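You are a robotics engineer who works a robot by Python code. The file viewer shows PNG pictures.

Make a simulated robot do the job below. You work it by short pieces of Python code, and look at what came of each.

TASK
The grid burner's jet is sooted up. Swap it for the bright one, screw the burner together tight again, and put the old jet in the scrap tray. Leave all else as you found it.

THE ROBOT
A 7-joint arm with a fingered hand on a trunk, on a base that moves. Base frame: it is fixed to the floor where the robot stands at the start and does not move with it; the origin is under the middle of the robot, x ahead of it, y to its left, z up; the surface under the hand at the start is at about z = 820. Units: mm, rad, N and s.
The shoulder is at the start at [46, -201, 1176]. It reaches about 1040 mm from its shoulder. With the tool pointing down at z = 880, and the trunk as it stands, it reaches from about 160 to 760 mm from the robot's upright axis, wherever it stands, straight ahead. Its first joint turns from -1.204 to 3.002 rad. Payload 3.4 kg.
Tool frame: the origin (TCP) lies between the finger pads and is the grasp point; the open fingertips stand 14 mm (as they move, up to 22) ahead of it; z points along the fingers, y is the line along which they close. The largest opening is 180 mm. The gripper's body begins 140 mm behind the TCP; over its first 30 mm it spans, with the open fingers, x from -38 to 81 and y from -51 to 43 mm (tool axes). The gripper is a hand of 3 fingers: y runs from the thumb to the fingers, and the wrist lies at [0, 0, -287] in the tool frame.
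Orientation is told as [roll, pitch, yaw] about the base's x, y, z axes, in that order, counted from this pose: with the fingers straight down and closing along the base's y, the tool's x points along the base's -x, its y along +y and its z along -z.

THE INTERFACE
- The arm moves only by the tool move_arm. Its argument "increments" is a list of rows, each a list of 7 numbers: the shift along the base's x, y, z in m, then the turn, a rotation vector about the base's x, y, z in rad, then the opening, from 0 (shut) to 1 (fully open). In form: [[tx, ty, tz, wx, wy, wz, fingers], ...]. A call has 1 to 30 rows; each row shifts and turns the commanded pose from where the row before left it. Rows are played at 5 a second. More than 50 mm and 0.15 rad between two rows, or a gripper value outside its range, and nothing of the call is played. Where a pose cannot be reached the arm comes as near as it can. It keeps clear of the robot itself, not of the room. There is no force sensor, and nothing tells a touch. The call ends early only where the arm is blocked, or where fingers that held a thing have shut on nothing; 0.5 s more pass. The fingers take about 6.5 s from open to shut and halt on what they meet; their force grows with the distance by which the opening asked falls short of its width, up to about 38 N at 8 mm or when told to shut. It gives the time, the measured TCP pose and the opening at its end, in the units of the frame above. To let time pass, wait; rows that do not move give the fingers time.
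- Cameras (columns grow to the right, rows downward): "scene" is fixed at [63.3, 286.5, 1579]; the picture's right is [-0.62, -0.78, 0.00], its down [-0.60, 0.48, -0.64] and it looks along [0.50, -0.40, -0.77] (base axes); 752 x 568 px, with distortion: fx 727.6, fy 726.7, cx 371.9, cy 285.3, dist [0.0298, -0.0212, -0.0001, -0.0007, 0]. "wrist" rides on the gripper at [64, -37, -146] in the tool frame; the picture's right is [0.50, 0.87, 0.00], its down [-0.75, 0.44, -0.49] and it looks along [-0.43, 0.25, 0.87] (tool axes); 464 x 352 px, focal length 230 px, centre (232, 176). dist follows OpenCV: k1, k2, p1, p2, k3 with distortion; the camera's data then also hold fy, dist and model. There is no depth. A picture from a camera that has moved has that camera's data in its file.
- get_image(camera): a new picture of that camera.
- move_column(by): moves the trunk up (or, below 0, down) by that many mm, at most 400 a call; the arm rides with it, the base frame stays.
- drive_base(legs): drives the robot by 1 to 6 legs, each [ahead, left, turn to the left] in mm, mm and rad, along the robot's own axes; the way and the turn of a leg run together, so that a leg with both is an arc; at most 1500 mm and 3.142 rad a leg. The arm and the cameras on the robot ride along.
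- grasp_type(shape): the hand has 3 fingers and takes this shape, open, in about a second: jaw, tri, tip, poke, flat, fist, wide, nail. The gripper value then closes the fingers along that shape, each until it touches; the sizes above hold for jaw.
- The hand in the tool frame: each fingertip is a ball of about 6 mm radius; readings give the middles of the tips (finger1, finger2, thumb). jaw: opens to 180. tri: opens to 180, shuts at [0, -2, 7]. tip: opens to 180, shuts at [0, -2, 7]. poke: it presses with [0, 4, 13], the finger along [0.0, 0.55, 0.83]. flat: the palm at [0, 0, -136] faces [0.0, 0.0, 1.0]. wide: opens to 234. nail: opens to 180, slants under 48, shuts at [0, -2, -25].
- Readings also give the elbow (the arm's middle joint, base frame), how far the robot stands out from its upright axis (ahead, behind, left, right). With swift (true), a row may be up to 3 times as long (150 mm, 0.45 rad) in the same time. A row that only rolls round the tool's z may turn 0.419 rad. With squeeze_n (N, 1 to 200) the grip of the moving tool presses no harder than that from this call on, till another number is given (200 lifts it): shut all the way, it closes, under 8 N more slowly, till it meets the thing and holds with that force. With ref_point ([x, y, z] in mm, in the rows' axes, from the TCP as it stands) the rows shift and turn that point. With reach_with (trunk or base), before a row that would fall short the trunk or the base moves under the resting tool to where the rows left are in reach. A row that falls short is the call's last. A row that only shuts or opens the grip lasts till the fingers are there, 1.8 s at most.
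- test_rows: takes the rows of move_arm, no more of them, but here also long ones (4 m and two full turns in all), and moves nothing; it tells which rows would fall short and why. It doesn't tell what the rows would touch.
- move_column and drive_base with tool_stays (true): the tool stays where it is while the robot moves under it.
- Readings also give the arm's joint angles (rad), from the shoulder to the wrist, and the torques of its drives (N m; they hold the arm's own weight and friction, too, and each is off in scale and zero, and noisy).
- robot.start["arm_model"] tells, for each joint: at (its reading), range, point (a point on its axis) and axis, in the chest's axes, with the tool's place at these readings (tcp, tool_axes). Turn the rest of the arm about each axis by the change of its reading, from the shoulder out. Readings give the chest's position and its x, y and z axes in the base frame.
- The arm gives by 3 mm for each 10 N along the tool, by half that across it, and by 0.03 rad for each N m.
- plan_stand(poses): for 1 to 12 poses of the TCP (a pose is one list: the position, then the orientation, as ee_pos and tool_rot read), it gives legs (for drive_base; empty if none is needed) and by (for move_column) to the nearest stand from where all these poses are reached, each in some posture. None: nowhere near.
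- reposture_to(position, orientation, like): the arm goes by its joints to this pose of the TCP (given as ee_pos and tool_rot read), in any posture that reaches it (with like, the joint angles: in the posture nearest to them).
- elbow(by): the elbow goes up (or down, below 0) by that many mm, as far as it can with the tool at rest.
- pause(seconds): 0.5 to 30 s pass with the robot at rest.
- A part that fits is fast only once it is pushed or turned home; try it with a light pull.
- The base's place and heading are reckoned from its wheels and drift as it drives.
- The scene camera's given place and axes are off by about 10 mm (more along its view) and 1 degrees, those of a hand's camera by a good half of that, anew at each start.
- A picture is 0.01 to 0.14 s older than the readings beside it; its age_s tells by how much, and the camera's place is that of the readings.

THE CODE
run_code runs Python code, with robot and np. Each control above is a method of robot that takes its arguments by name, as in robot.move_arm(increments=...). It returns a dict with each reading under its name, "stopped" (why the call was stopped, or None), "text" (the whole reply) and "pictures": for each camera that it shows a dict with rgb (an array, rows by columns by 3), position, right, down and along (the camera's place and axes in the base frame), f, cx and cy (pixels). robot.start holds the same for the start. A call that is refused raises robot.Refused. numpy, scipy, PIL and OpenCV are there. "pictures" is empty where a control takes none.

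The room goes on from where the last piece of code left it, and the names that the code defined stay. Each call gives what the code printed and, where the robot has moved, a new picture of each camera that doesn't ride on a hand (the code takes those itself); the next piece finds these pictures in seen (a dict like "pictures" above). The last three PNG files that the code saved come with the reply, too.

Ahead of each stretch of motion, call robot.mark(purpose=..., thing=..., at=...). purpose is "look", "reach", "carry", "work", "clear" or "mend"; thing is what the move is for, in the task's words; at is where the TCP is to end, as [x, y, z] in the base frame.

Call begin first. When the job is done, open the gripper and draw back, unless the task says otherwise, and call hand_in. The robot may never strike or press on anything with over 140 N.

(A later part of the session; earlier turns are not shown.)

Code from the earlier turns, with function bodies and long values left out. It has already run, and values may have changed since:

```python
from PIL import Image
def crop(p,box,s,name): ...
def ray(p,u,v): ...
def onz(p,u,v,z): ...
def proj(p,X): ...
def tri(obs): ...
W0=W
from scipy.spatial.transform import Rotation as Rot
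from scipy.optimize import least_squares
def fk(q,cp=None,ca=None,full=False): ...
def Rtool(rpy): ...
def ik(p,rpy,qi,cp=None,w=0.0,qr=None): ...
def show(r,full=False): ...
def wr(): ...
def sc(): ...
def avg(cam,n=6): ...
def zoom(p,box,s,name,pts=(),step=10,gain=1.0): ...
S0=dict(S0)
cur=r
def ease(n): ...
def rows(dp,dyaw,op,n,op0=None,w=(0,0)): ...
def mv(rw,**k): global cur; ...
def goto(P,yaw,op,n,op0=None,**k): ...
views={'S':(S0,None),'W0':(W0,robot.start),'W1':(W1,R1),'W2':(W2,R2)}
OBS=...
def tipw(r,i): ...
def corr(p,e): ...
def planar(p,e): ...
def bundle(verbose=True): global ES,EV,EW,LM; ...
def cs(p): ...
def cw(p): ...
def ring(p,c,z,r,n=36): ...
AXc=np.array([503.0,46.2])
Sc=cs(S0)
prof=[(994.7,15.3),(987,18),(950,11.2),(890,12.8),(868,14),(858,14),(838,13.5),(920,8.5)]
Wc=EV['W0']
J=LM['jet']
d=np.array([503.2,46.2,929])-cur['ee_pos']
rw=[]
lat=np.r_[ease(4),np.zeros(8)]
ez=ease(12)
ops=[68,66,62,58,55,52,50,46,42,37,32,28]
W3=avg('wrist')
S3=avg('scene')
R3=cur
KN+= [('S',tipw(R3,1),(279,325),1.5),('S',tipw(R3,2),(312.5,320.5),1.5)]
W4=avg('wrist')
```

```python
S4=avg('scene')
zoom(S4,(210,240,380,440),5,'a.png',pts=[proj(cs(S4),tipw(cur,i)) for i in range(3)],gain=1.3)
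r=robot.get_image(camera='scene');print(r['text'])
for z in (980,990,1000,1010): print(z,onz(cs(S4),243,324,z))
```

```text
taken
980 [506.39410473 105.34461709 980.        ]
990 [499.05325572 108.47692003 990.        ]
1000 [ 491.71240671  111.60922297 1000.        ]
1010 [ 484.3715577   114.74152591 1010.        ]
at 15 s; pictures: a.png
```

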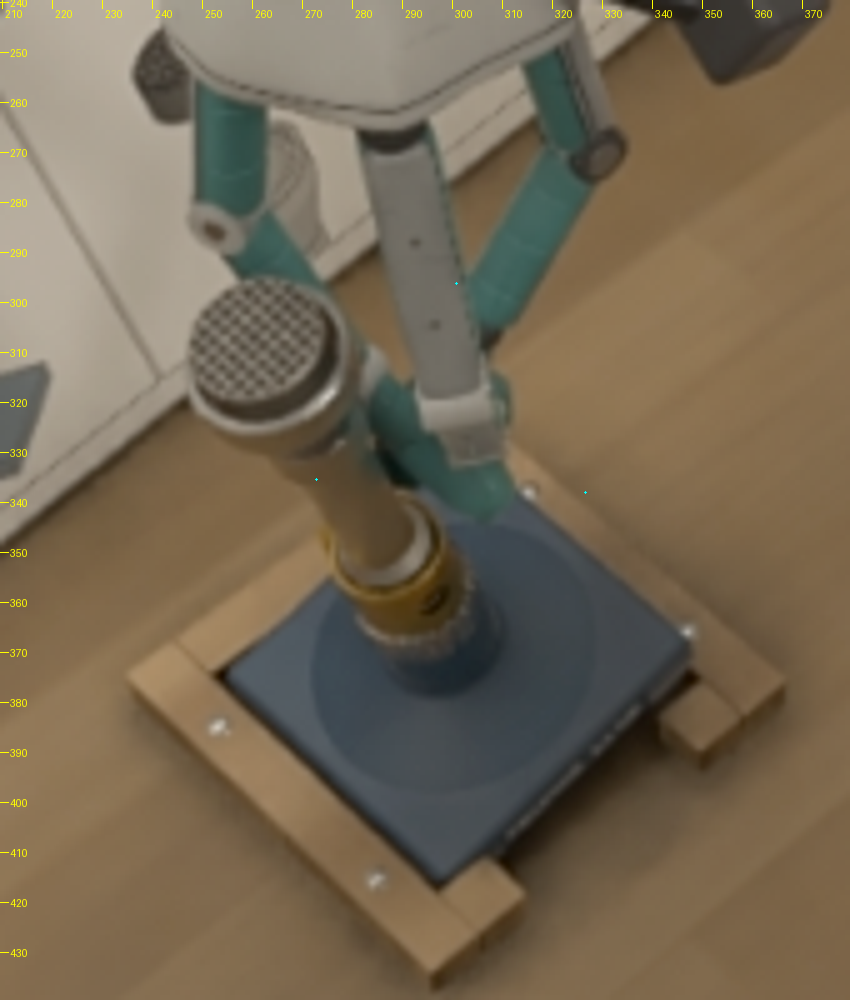

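```python
robot.mark(purpose='mend',thing='burner barrel',at=[503.2,45.3,929])
cur=robot.pause(seconds=0.5);show(cur)
S4=sc();W4=wr()
zoom(S4,(210,240,380,440),5,'a.png',pts=[proj(cs(S4),tipw(cur,i)) for i in range(3)],gain=1.3)
zoom(W4,(0,0,464,352),2.5,'b.png',step=20,pts=[proj(cw(W4),tipw(cur,i)) for i in range(3)],gain=1.3)
```

```text
t 15.8 stop None pos [503.5, 45.7, 929.5] rot [0.001, 0.002, -0.001] open 0.1
  q [-0.291, 2.286, 0.127, 2.101, -1.096, 0.991, 2.869] tq [11.89, 10.25, 6.52, -2.2, 1.1, -0.51, -0.19]
  tips [[-4.5, -15.6, 3.3], [20.3, -1.3, -0.2], [0.0, 10.2, 2.7]]
at 16 s; pictures: scene, a.png, b.png
```

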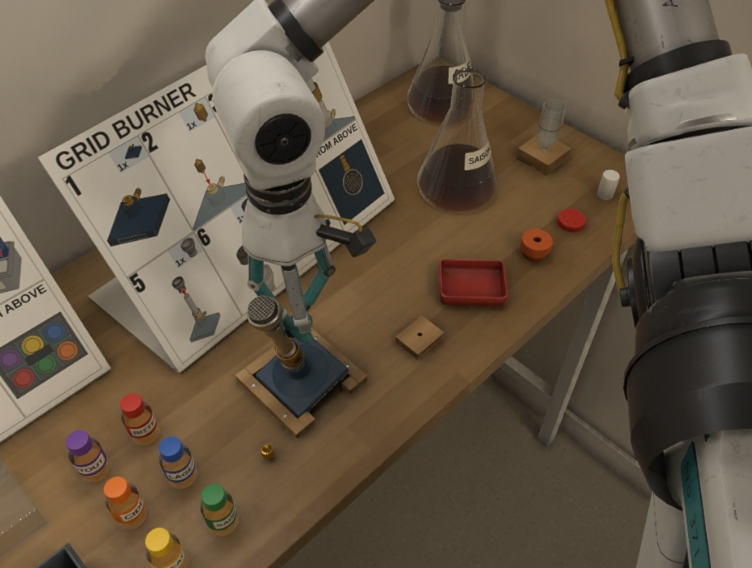

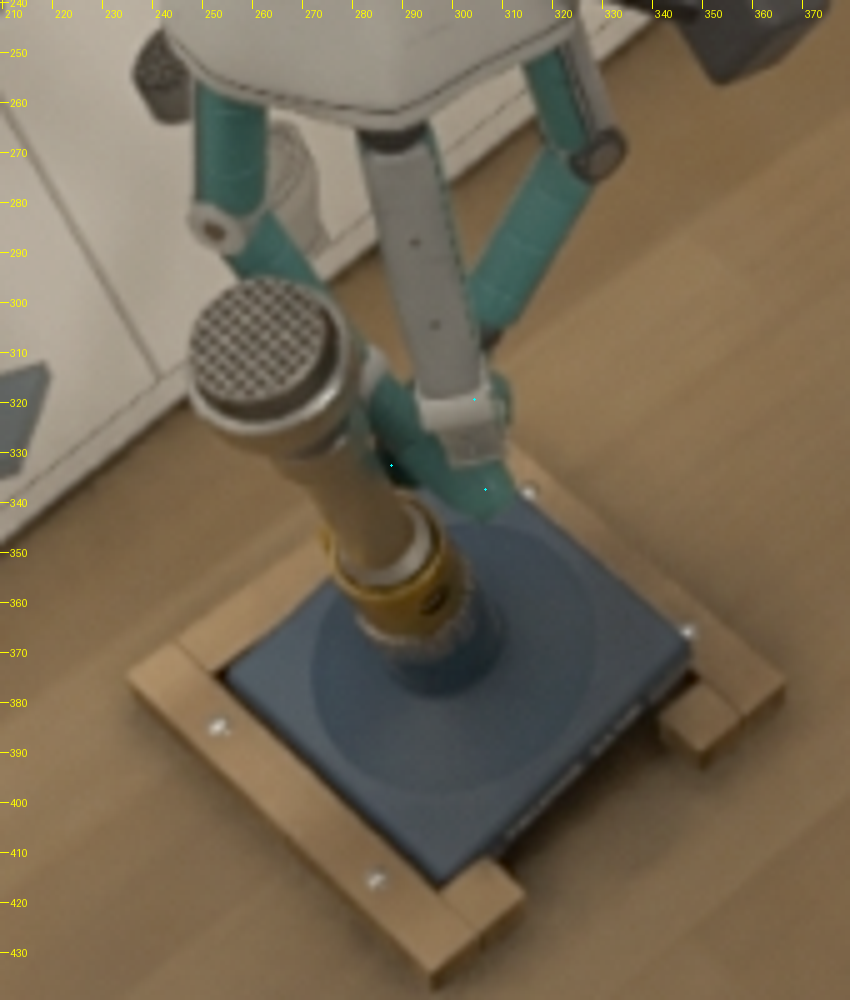

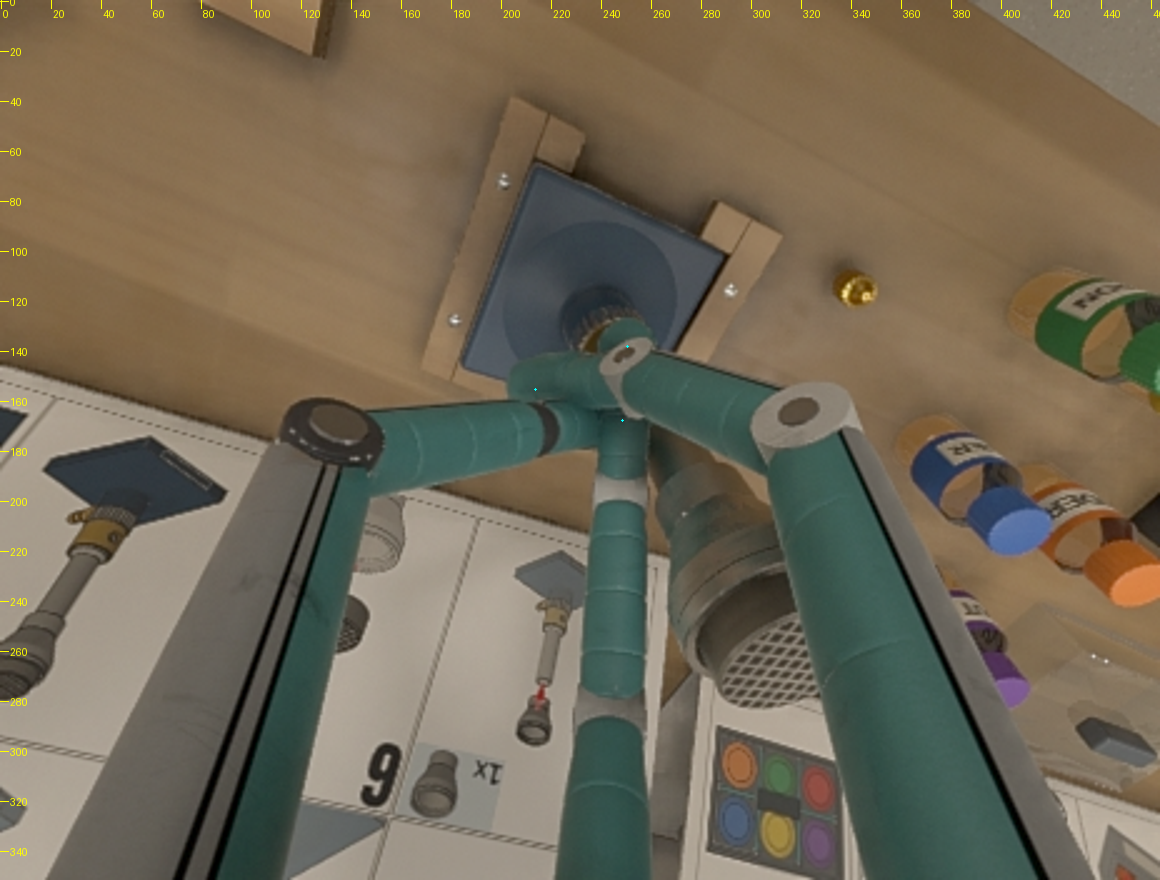

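```python
mv([[0,0,0,0,0,0,o/180] for o in (13,17,21,25,30,34)])
cur=robot.pause(seconds=0.5);show(cur)
S5=sc();W5=wr();R5=cur
zoom(S5,(210,240,380,440),5,'a.png',pts=[proj(cs(S5),tipw(cur,i)) for i in range(3)],gain=1.3)
zoom(W5,(112,40,352,280),4,'b.png',step=20,pts=[proj(cw(W5),tipw(cur,i)) for i in range(3)])
```

```text
t 20.2 stop None pos [503.3, 47.1, 929.8] rot [0.001, 0.002, -0.001] open 33.9
  q [-0.293, 2.285, 0.127, 2.101, -1.098, 0.99, 2.869] tq [12.68, 10.11, 6.14, -2.82, 0.68, 0.02, -0.2]
  tips [[19.7, 12.3, 6.9], [-19.9, 12.1, 8.5], [-0.1, -23.1, 6.6]]
t 20.7 stop None pos [503.3, 47.1, 929.8] rot [0.001, 0.002, -0.001] open 33.9
  q [-0.293, 2.285, 0.127, 2.101, -1.098, 0.99, 2.869] tq [12.32, 10.02, 5.98, -3.01, 0.7, -0.01, -0.21]
  tips [[19.7, 12.3, 6.9], [-19.9, 12.1, 8.5], [-0.1, -23.1, 6.6]]
at 21 s; pictures: scene, a.png, b.png
```

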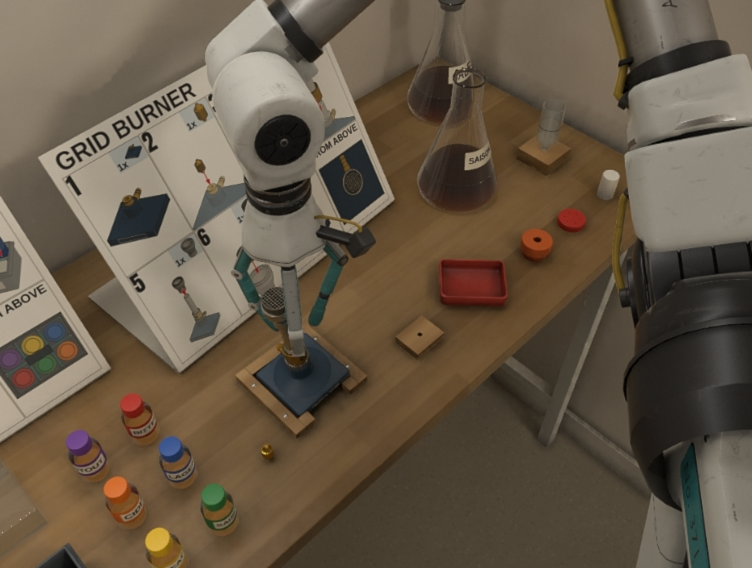

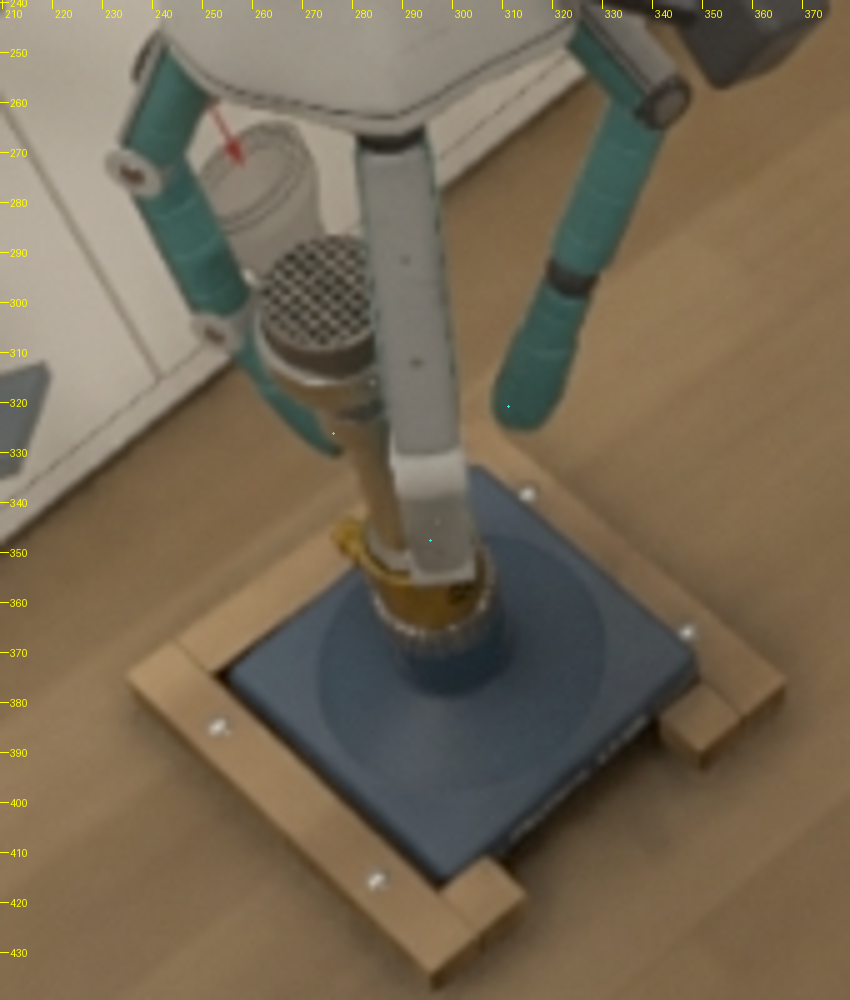

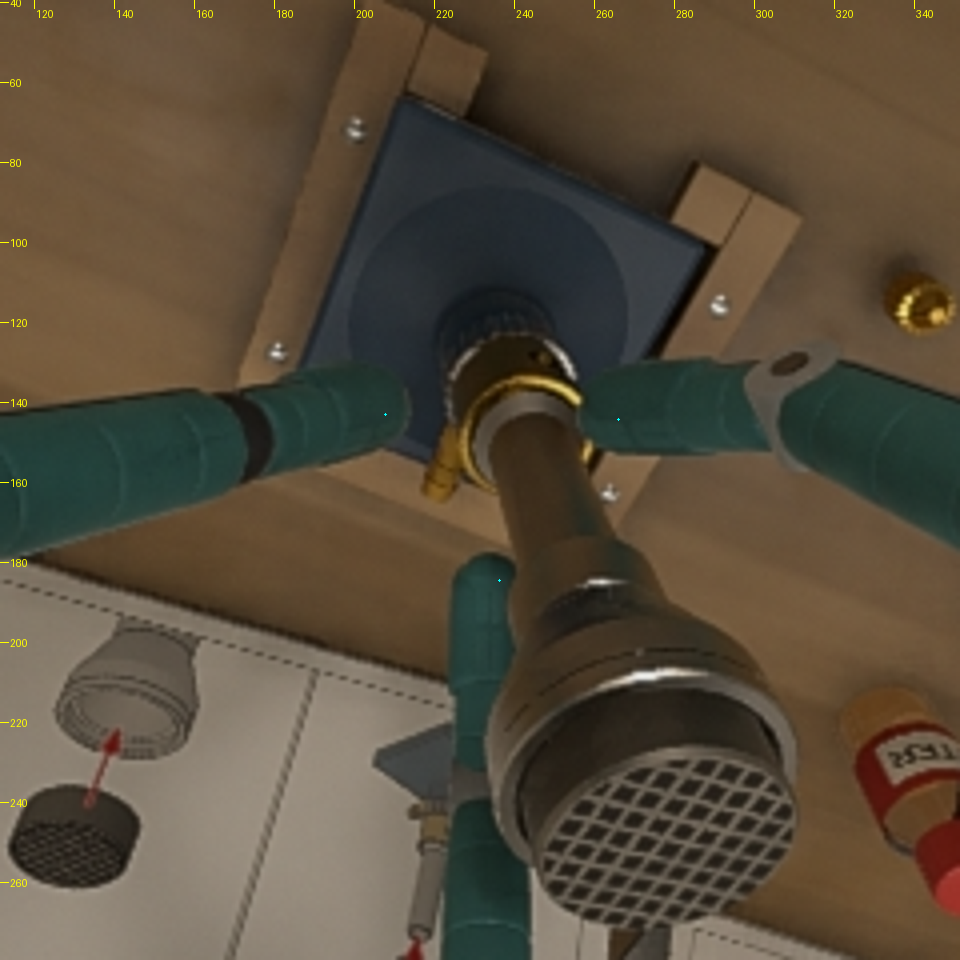

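```python
def fitview(p,obs,prior=(1,.003)):
    c0=cw(p)
    def f(e):
        c=corr(c0,e);return np.r_[np.ravel([(proj(c,LM[k])-uv)/0.4 for k,uv in obs.items()]),e[:3]/prior[0],e[3:]/prior[1]]
    s=least_squares(f,np.zeros(6));print('viewfit',s.x.round(4),s.fun[:-6].round(1));return corr(c0,s.x)
zoom(W3,(165,35,320,180),7,'a.png',gain=1.6)
zoom(W5,(165,35,320,180),7,'b.png',gain=1.6)
a=zoom(S0,(245,325,360,425),8,None,gain=1.6);b=zoom(S5,(245,325,360,425),8,None,gain=1.6)
def side(ims,name):
    im=Image.new('RGB',(sum(i.width for i in ims),max(i.height for i in ims)));x=0
    for i in ims: im.paste(i,(x,0));x+=i.width
    im.save(name)
side([a,b],'c.png')
```

```text
at 21 s; pictures: a.png, b.png, c.png
```

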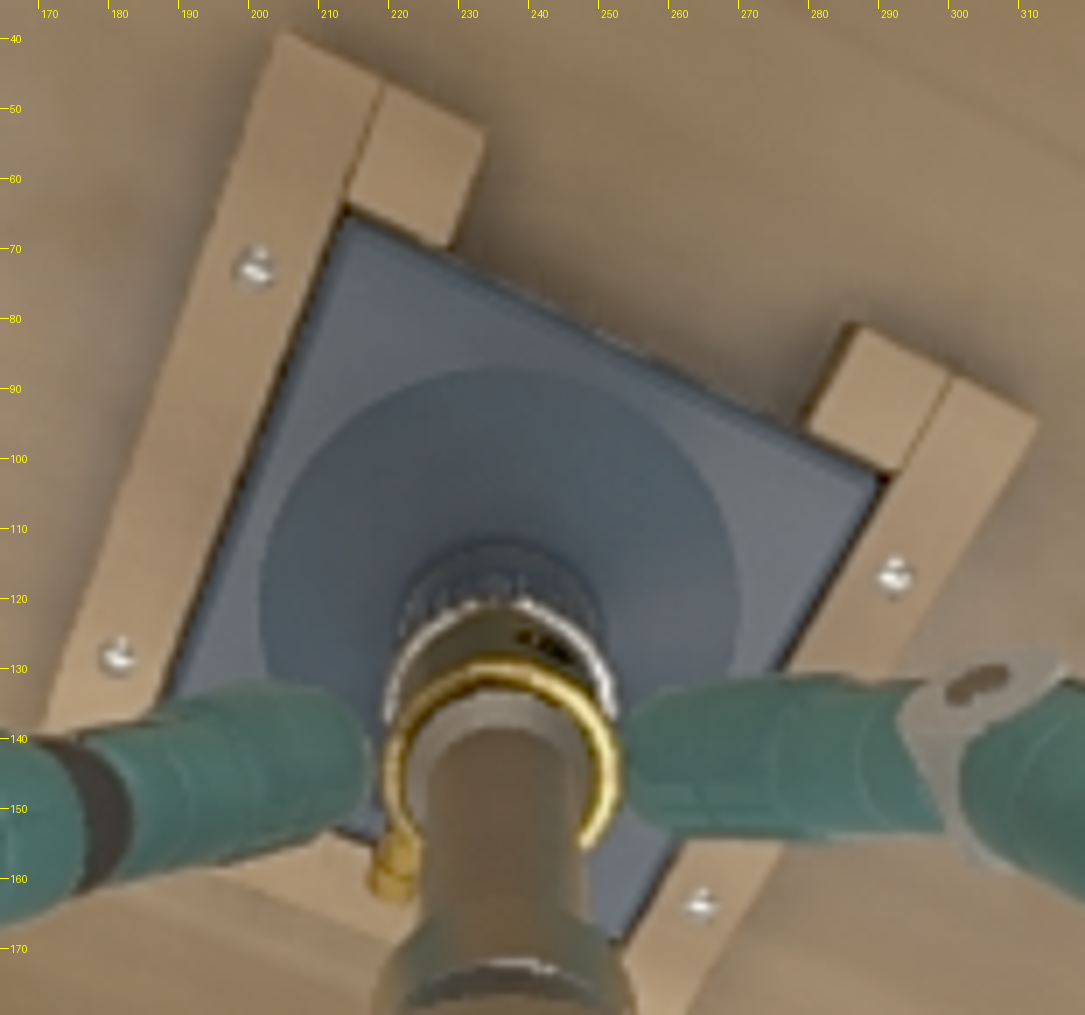

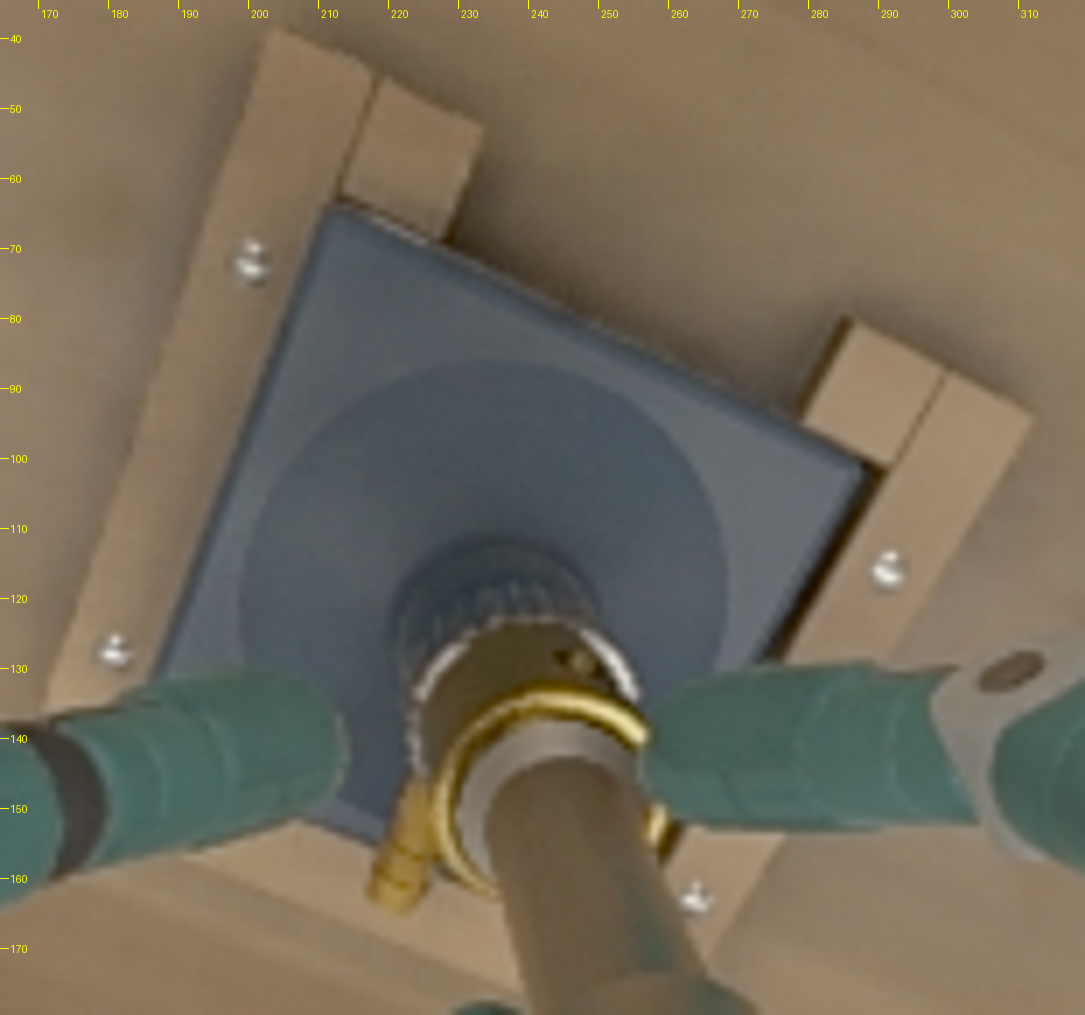

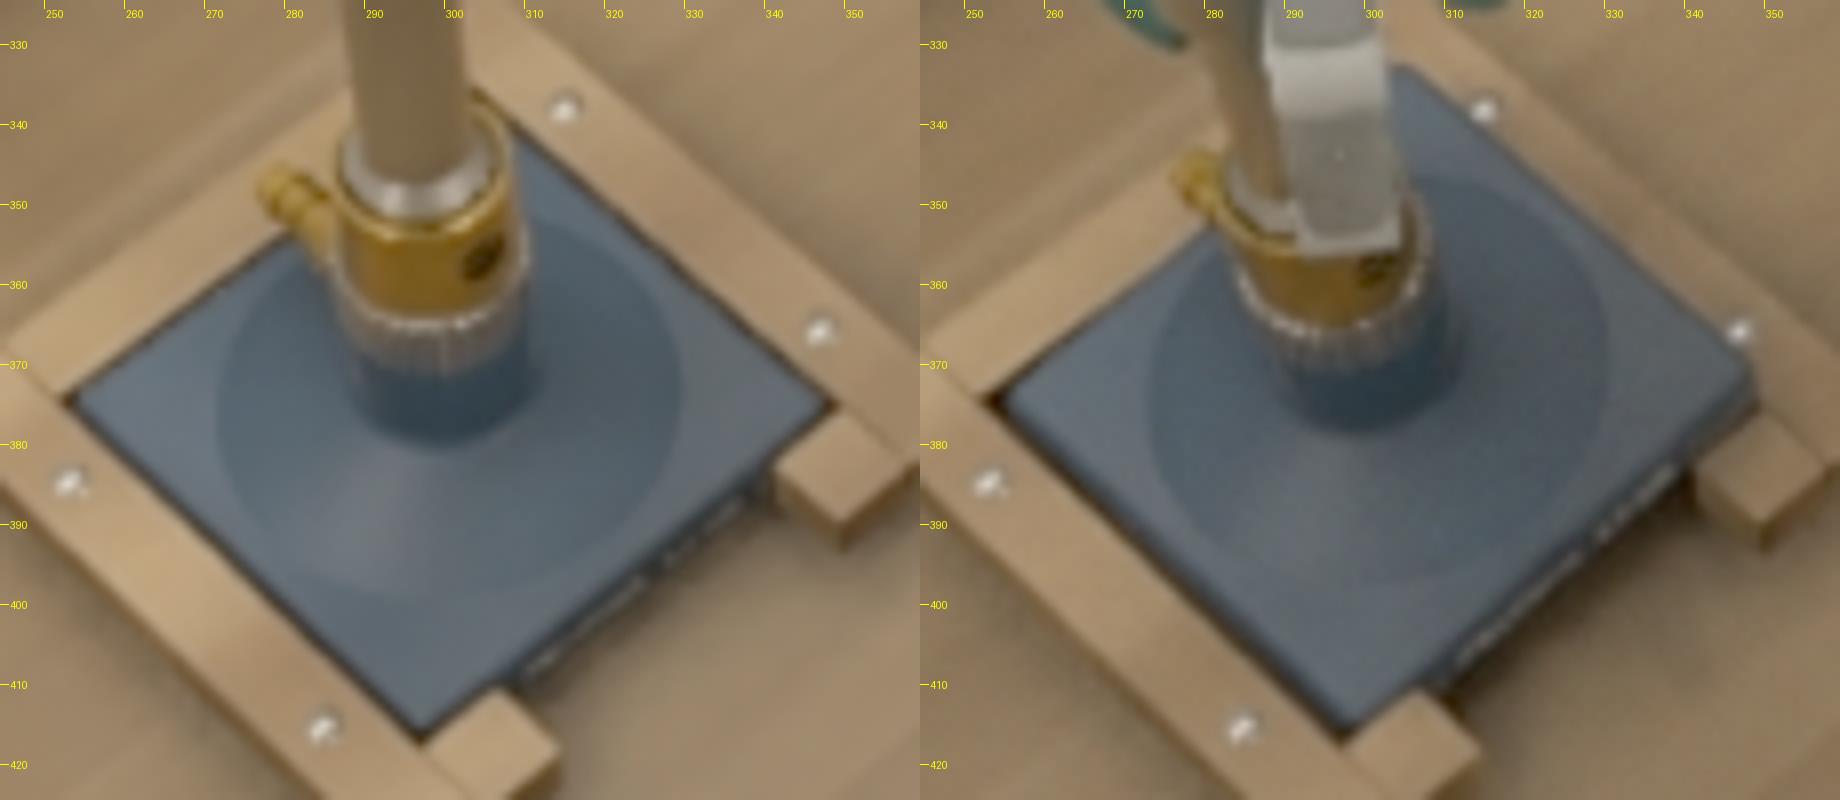

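```python
W5c=fitview(W5,dict(s1=(180.8,127.4),s2=(200.4,71.7),s3=(291.4,115.9),s4=(263.9,163)))
W3c=EV['W3'];Sc=cs(S0)
ex=np.array([np.cos(.106),np.sin(.106),0]);ey=np.array([-ex[1],ex[0],0]);ez=np.array([0,0,1.])
C0=np.array([502.6,46.9,824])
def rings3(p,O,Rm,prof,n=40):
    return [proj(p,O+Rm@np.array([r_*np.cos(a),r_*np.sin(a),h])) for h,r_ in prof for a in np.linspace(0,2*np.pi,n,endpoint=False)]
prof=[(171.5,15),(164,18),(125,11),(72,12.8),(50,14),(10,38)]
th=0.118
Rm=Rot.from_rotvec(-th*ex).as_matrix();piv=C0+42*ey
O=piv-3*ey+Rm@(C0-piv)
zoom(W3,(172,70,332,280),5,'a.png',pts=rings3(W3c,C0,np.eye(3),prof))
zoom(W5,(172,70,332,280),5,'b.png',pts=rings3(W5c,O,Rm,prof))
zoom(S5,(245,275,360,425),6,'c.png',pts=rings3(Sc,O,Rm,prof))
print(O+Rm@[0,0,105])
```

```text
viewfit [ 5.282e-01 -1.469e-01  7.180e-02  3.000e-04  1.000e-03  7.000e-04] [-0.  -0.1  0.2 -0.   0.1  0.2 -0.  -0.2]
[501.57866196  56.49915016 933.2143446 ]
at 21 s; pictures: a.png, b.png, c.png
```

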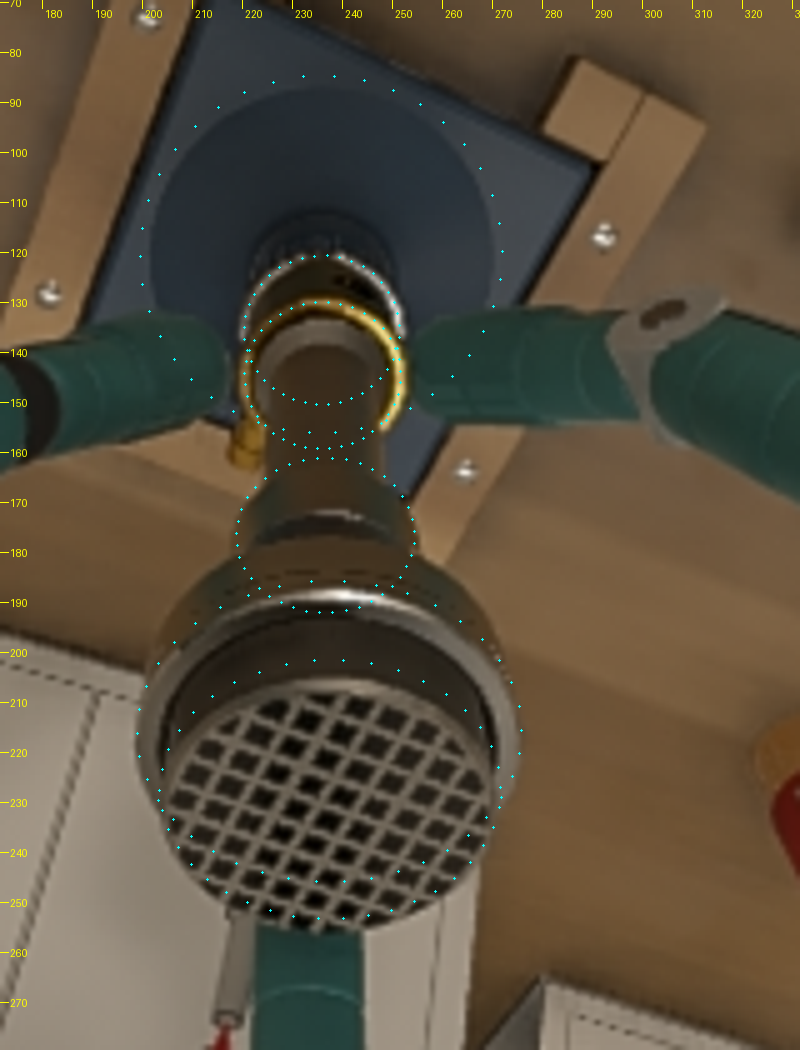

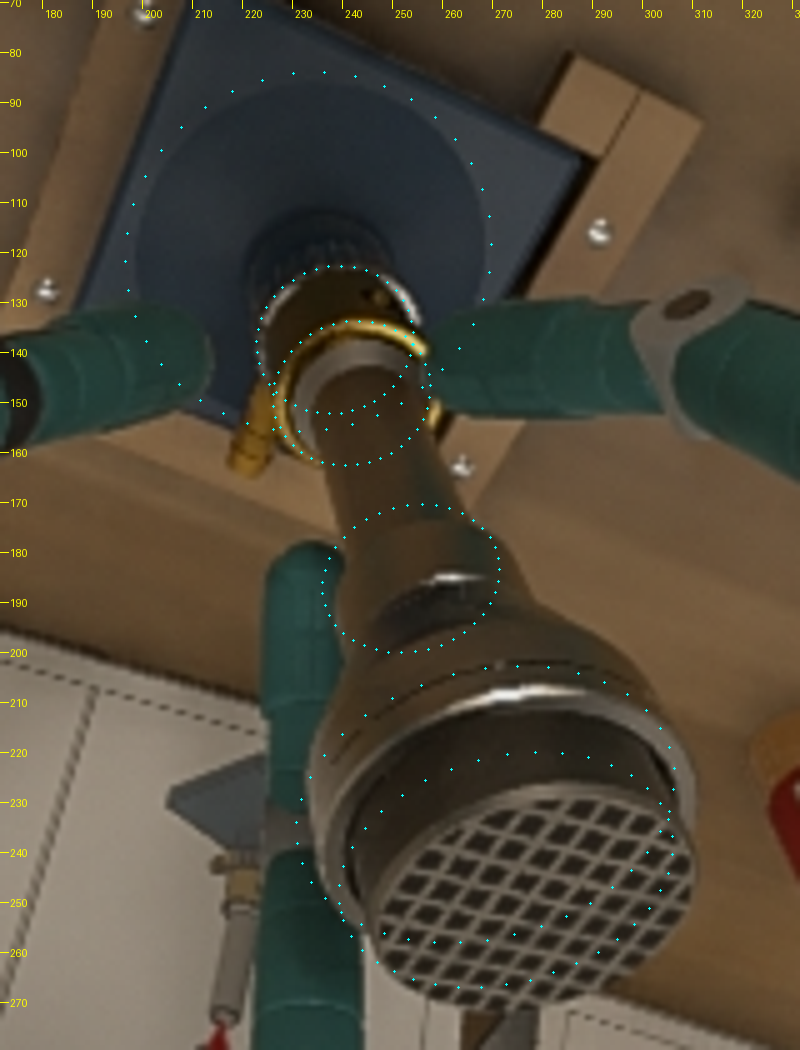

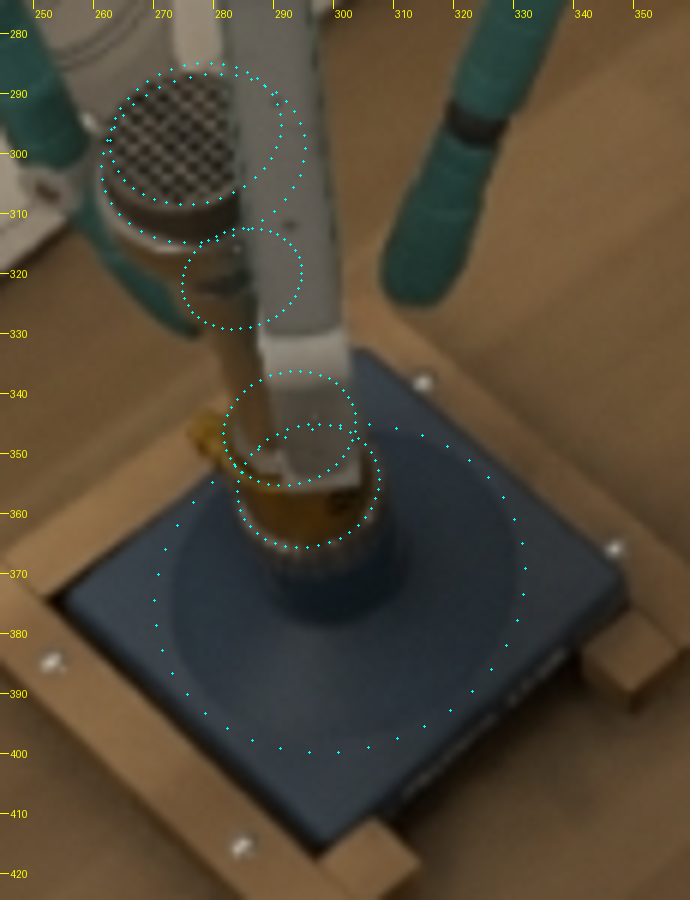

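```python
th=0.122
robot.mark(purpose='mend',thing='burner barrel',at=[501.7,56.9,933.3])
mv(rows(np.array([501.7,56.9,933.3])-cur['ee_pos'],0,26,4,op0=34,w=(-th*ex[0],-th*ex[1])))
mv([[0,0,0,0,0,0,0.0]],squeeze_n=6)
W6=wr();R6=cur
zoom(W6,(112,40,352,280),4,'b.png',step=20,pts=[proj(cw(W6),tipw(cur,i)) for i in range(3)])
```

```text
t 22.0 stop None pos [501.2, 57.0, 932.3] rot [-0.113, -0.012, -0.002] open 25.0
  q [-0.387, 2.426, 0.201, 2.054, -1.038, 1.03, 2.908] tq [14.28, 8.08, 5.45, -3.48, 0.62, 0.03, -0.18]
  tips [[17.1, 10.2, 7.0], [-18.0, 9.3, 6.9], [0.2, -19.7, 7.9]]
t 23.2 stop None pos [501.3, 56.6, 932.0] rot [-0.113, -0.01, -0.002] open 11.9
  q [-0.387, 2.424, 0.201, 2.054, -1.04, 1.03, 2.908] tq [13.87, 8.3, 6.03, -3.49, 0.74, -0.23, -0.18]
  tips [[11.1, 5.3, 7.1], [-13.0, 7.2, 7.6], [0.1, -10.4, 7.5]]
at 23 s; pictures: scene, b.png
```

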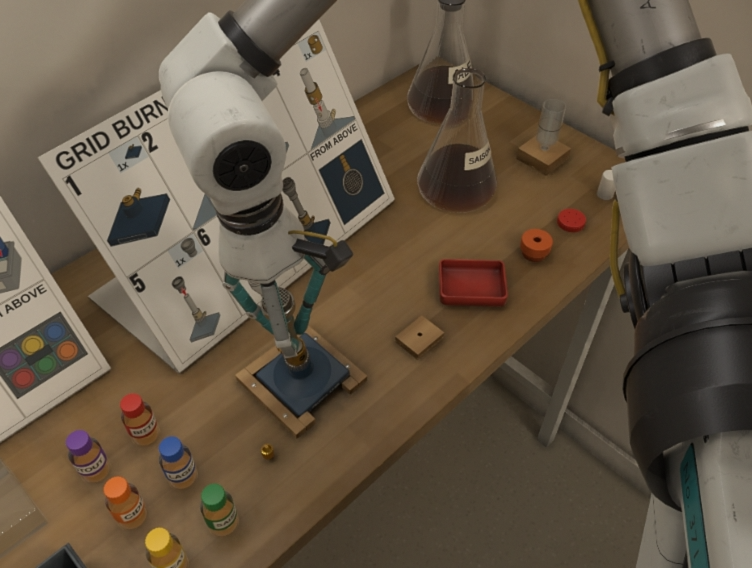

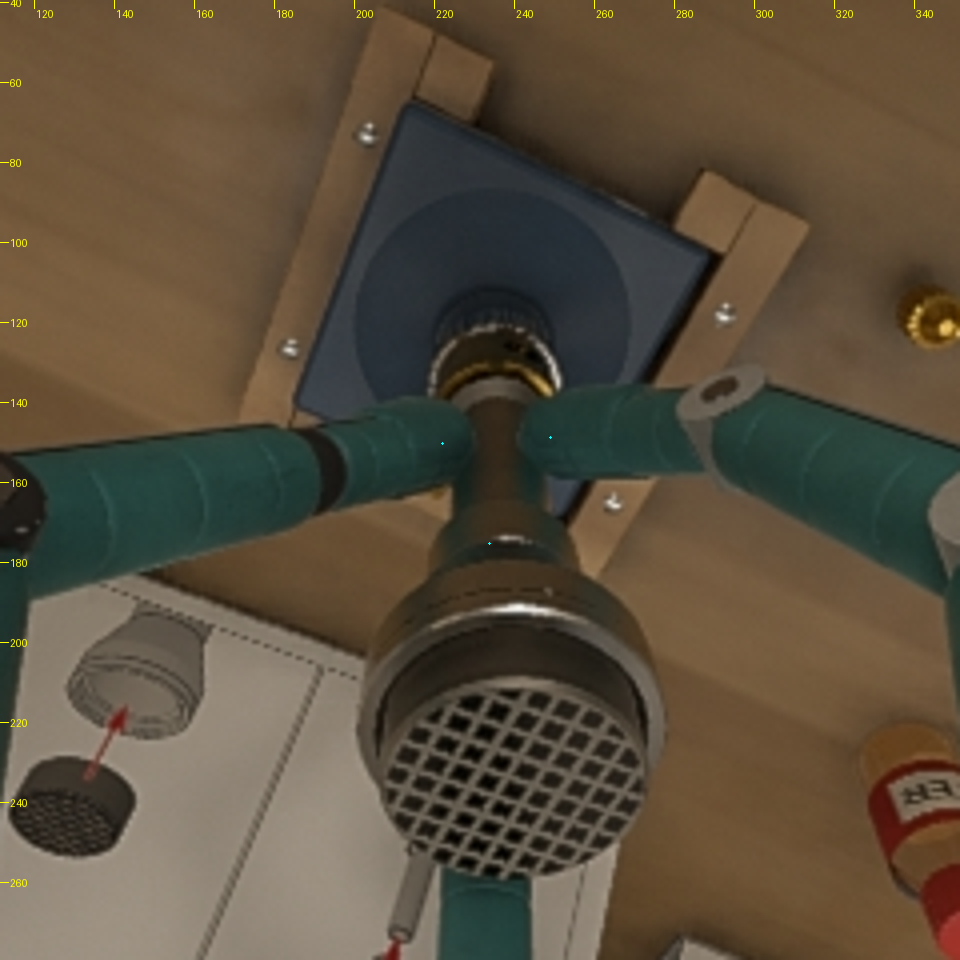

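```python
def circ(t):
    t=np.array(t)[:,:2];A=2*(t[1:]-t[0]);b=(t[1:]**2).sum(1)-(t[0]**2).sum();c=np.linalg.solve(A,b)
    return c.round(1),round(float(np.linalg.norm(t[0]-c)),1),np.degrees(np.arctan2(*(t-c).T[::-1])).round()
mv([[0,0,0,0,0,0,0.0]],squeeze_n=10);print(circ(cur['fingertips']))
if not cur['stopped'] and np.linalg.norm(circ(cur['fingertips'])[0])<5:
    mv([[0,0.0003,0.0015,0,0,0,0],[0,0.0007,0.0015,0,0,0,0],[-0.0002,0.0015,0,0,0,0,0],[-0.0002,0.0015,0,0,0,0,0]]);print(circ(cur['fingertips']))
W7=wr();R7=cur;S7=sc()
side([zoom(W6,(165,35,320,200),5,None,gain=1.5),zoom(W7,(165,35,320,200),5,None,gain=1.5)],'a.png')
side([zoom(S5,(245,325,360,425),7,None,gain=1.6),zoom(S7,(245,325,360,425),7,None,gain=1.6)],'b.png')
```

```text
t 23.8 stop None pos [501.2, 56.5, 931.9] rot [-0.113, -0.01, -0.002] open 11.1
  q [-0.387, 2.424, 0.201, 2.054, -1.04, 1.03, 2.909] tq [14.57, 8.72, 6.09, -3.66, 0.84, -0.32, -0.2]
  tips [[11.1, 5.3, 7.1], [-11.8, 7.1, 6.8], [0.1, -10.4, 7.5]]
(array([-0.7,  1.9]), 12.3, array([ 16., 155., -86.]))
t 25.1 stop None pos [501.5, 60.9, 933.7] rot [-0.113, -0.012, -0.002] open 11.2
  q [-0.393, 2.433, 0.208, 2.049, -1.031, 1.031, 2.908] tq [15.6, 8.64, 7.32, -4.28, 1.14, -0.01, -0.12]
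  tips [[10.6, 5.6, 6.7], [-13.2, 7.7, 6.4], [0.0, -8.7, 7.0]]
(array([-1.6,  3.5]), 12.3, array([ 10., 160., -83.]))
at 25 s; pictures: scene, a.png, b.png
```

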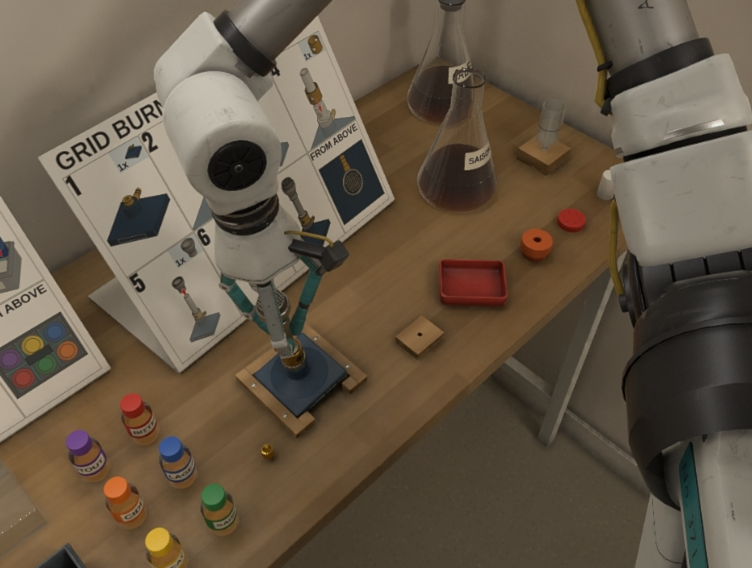

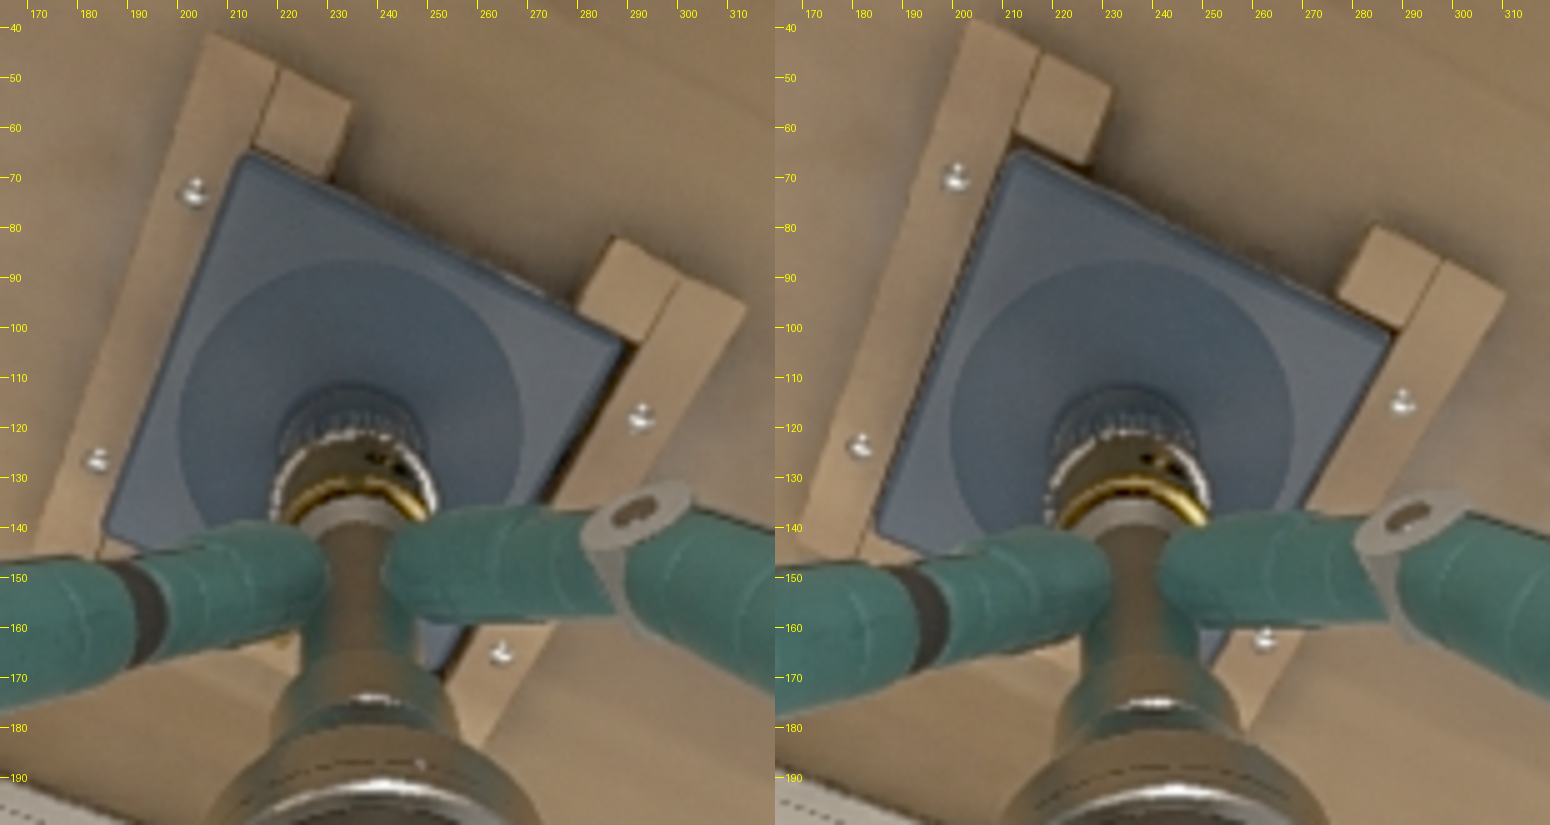

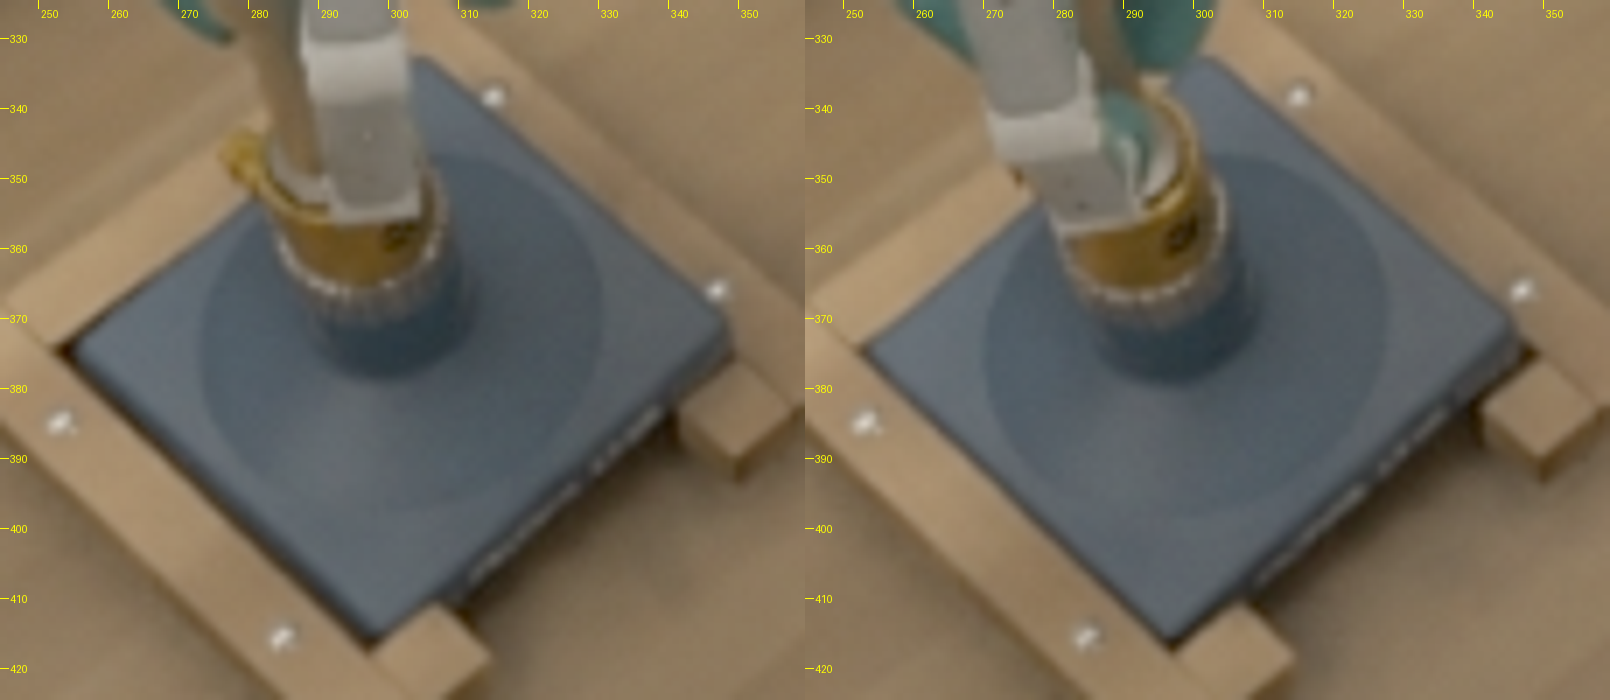

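```python
robot.mark(purpose='mend',thing='burner',at=[502.4,45,928.5])
mv(rows(np.array([0.7,-15.8,-6.8]),0,0,6,w=(0.117,0.013)),squeeze_n=5);print(circ(cur['fingertips']))
W8=wr();R8=cur;S8=sc()
side([zoom(W3,(165,35,320,270),4,None,gain=1.5),zoom(W8,(165,35,320,270),4,None,gain=1.5)],'a.png')
side([zoom(S0,(245,325,360,425),7,None,gain=1.6),zoom(S8,(245,325,360,425),7,None,gain=1.6)],'b.png')
```

```text
t 27.7 stop None pos [502.1, 44.0, 929.1] rot [-0.003, 0.005, 0.0] open 10.5
  q [-0.286, 2.288, 0.117, 2.107, -1.094, 0.988, 2.866] tq [13.18, 10.09, 5.61, -2.36, 0.83, 0.65, -0.22]
  tips [[11.4, 7.3, 7.3], [-13.6, 8.1, 7.9], [0.0, -8.7, 7.0]]
(array([-1.2,  4.2]), 13.0, array([ 14., 163., -85.]))
at 28 s; pictures: scene, a.png, b.png
```

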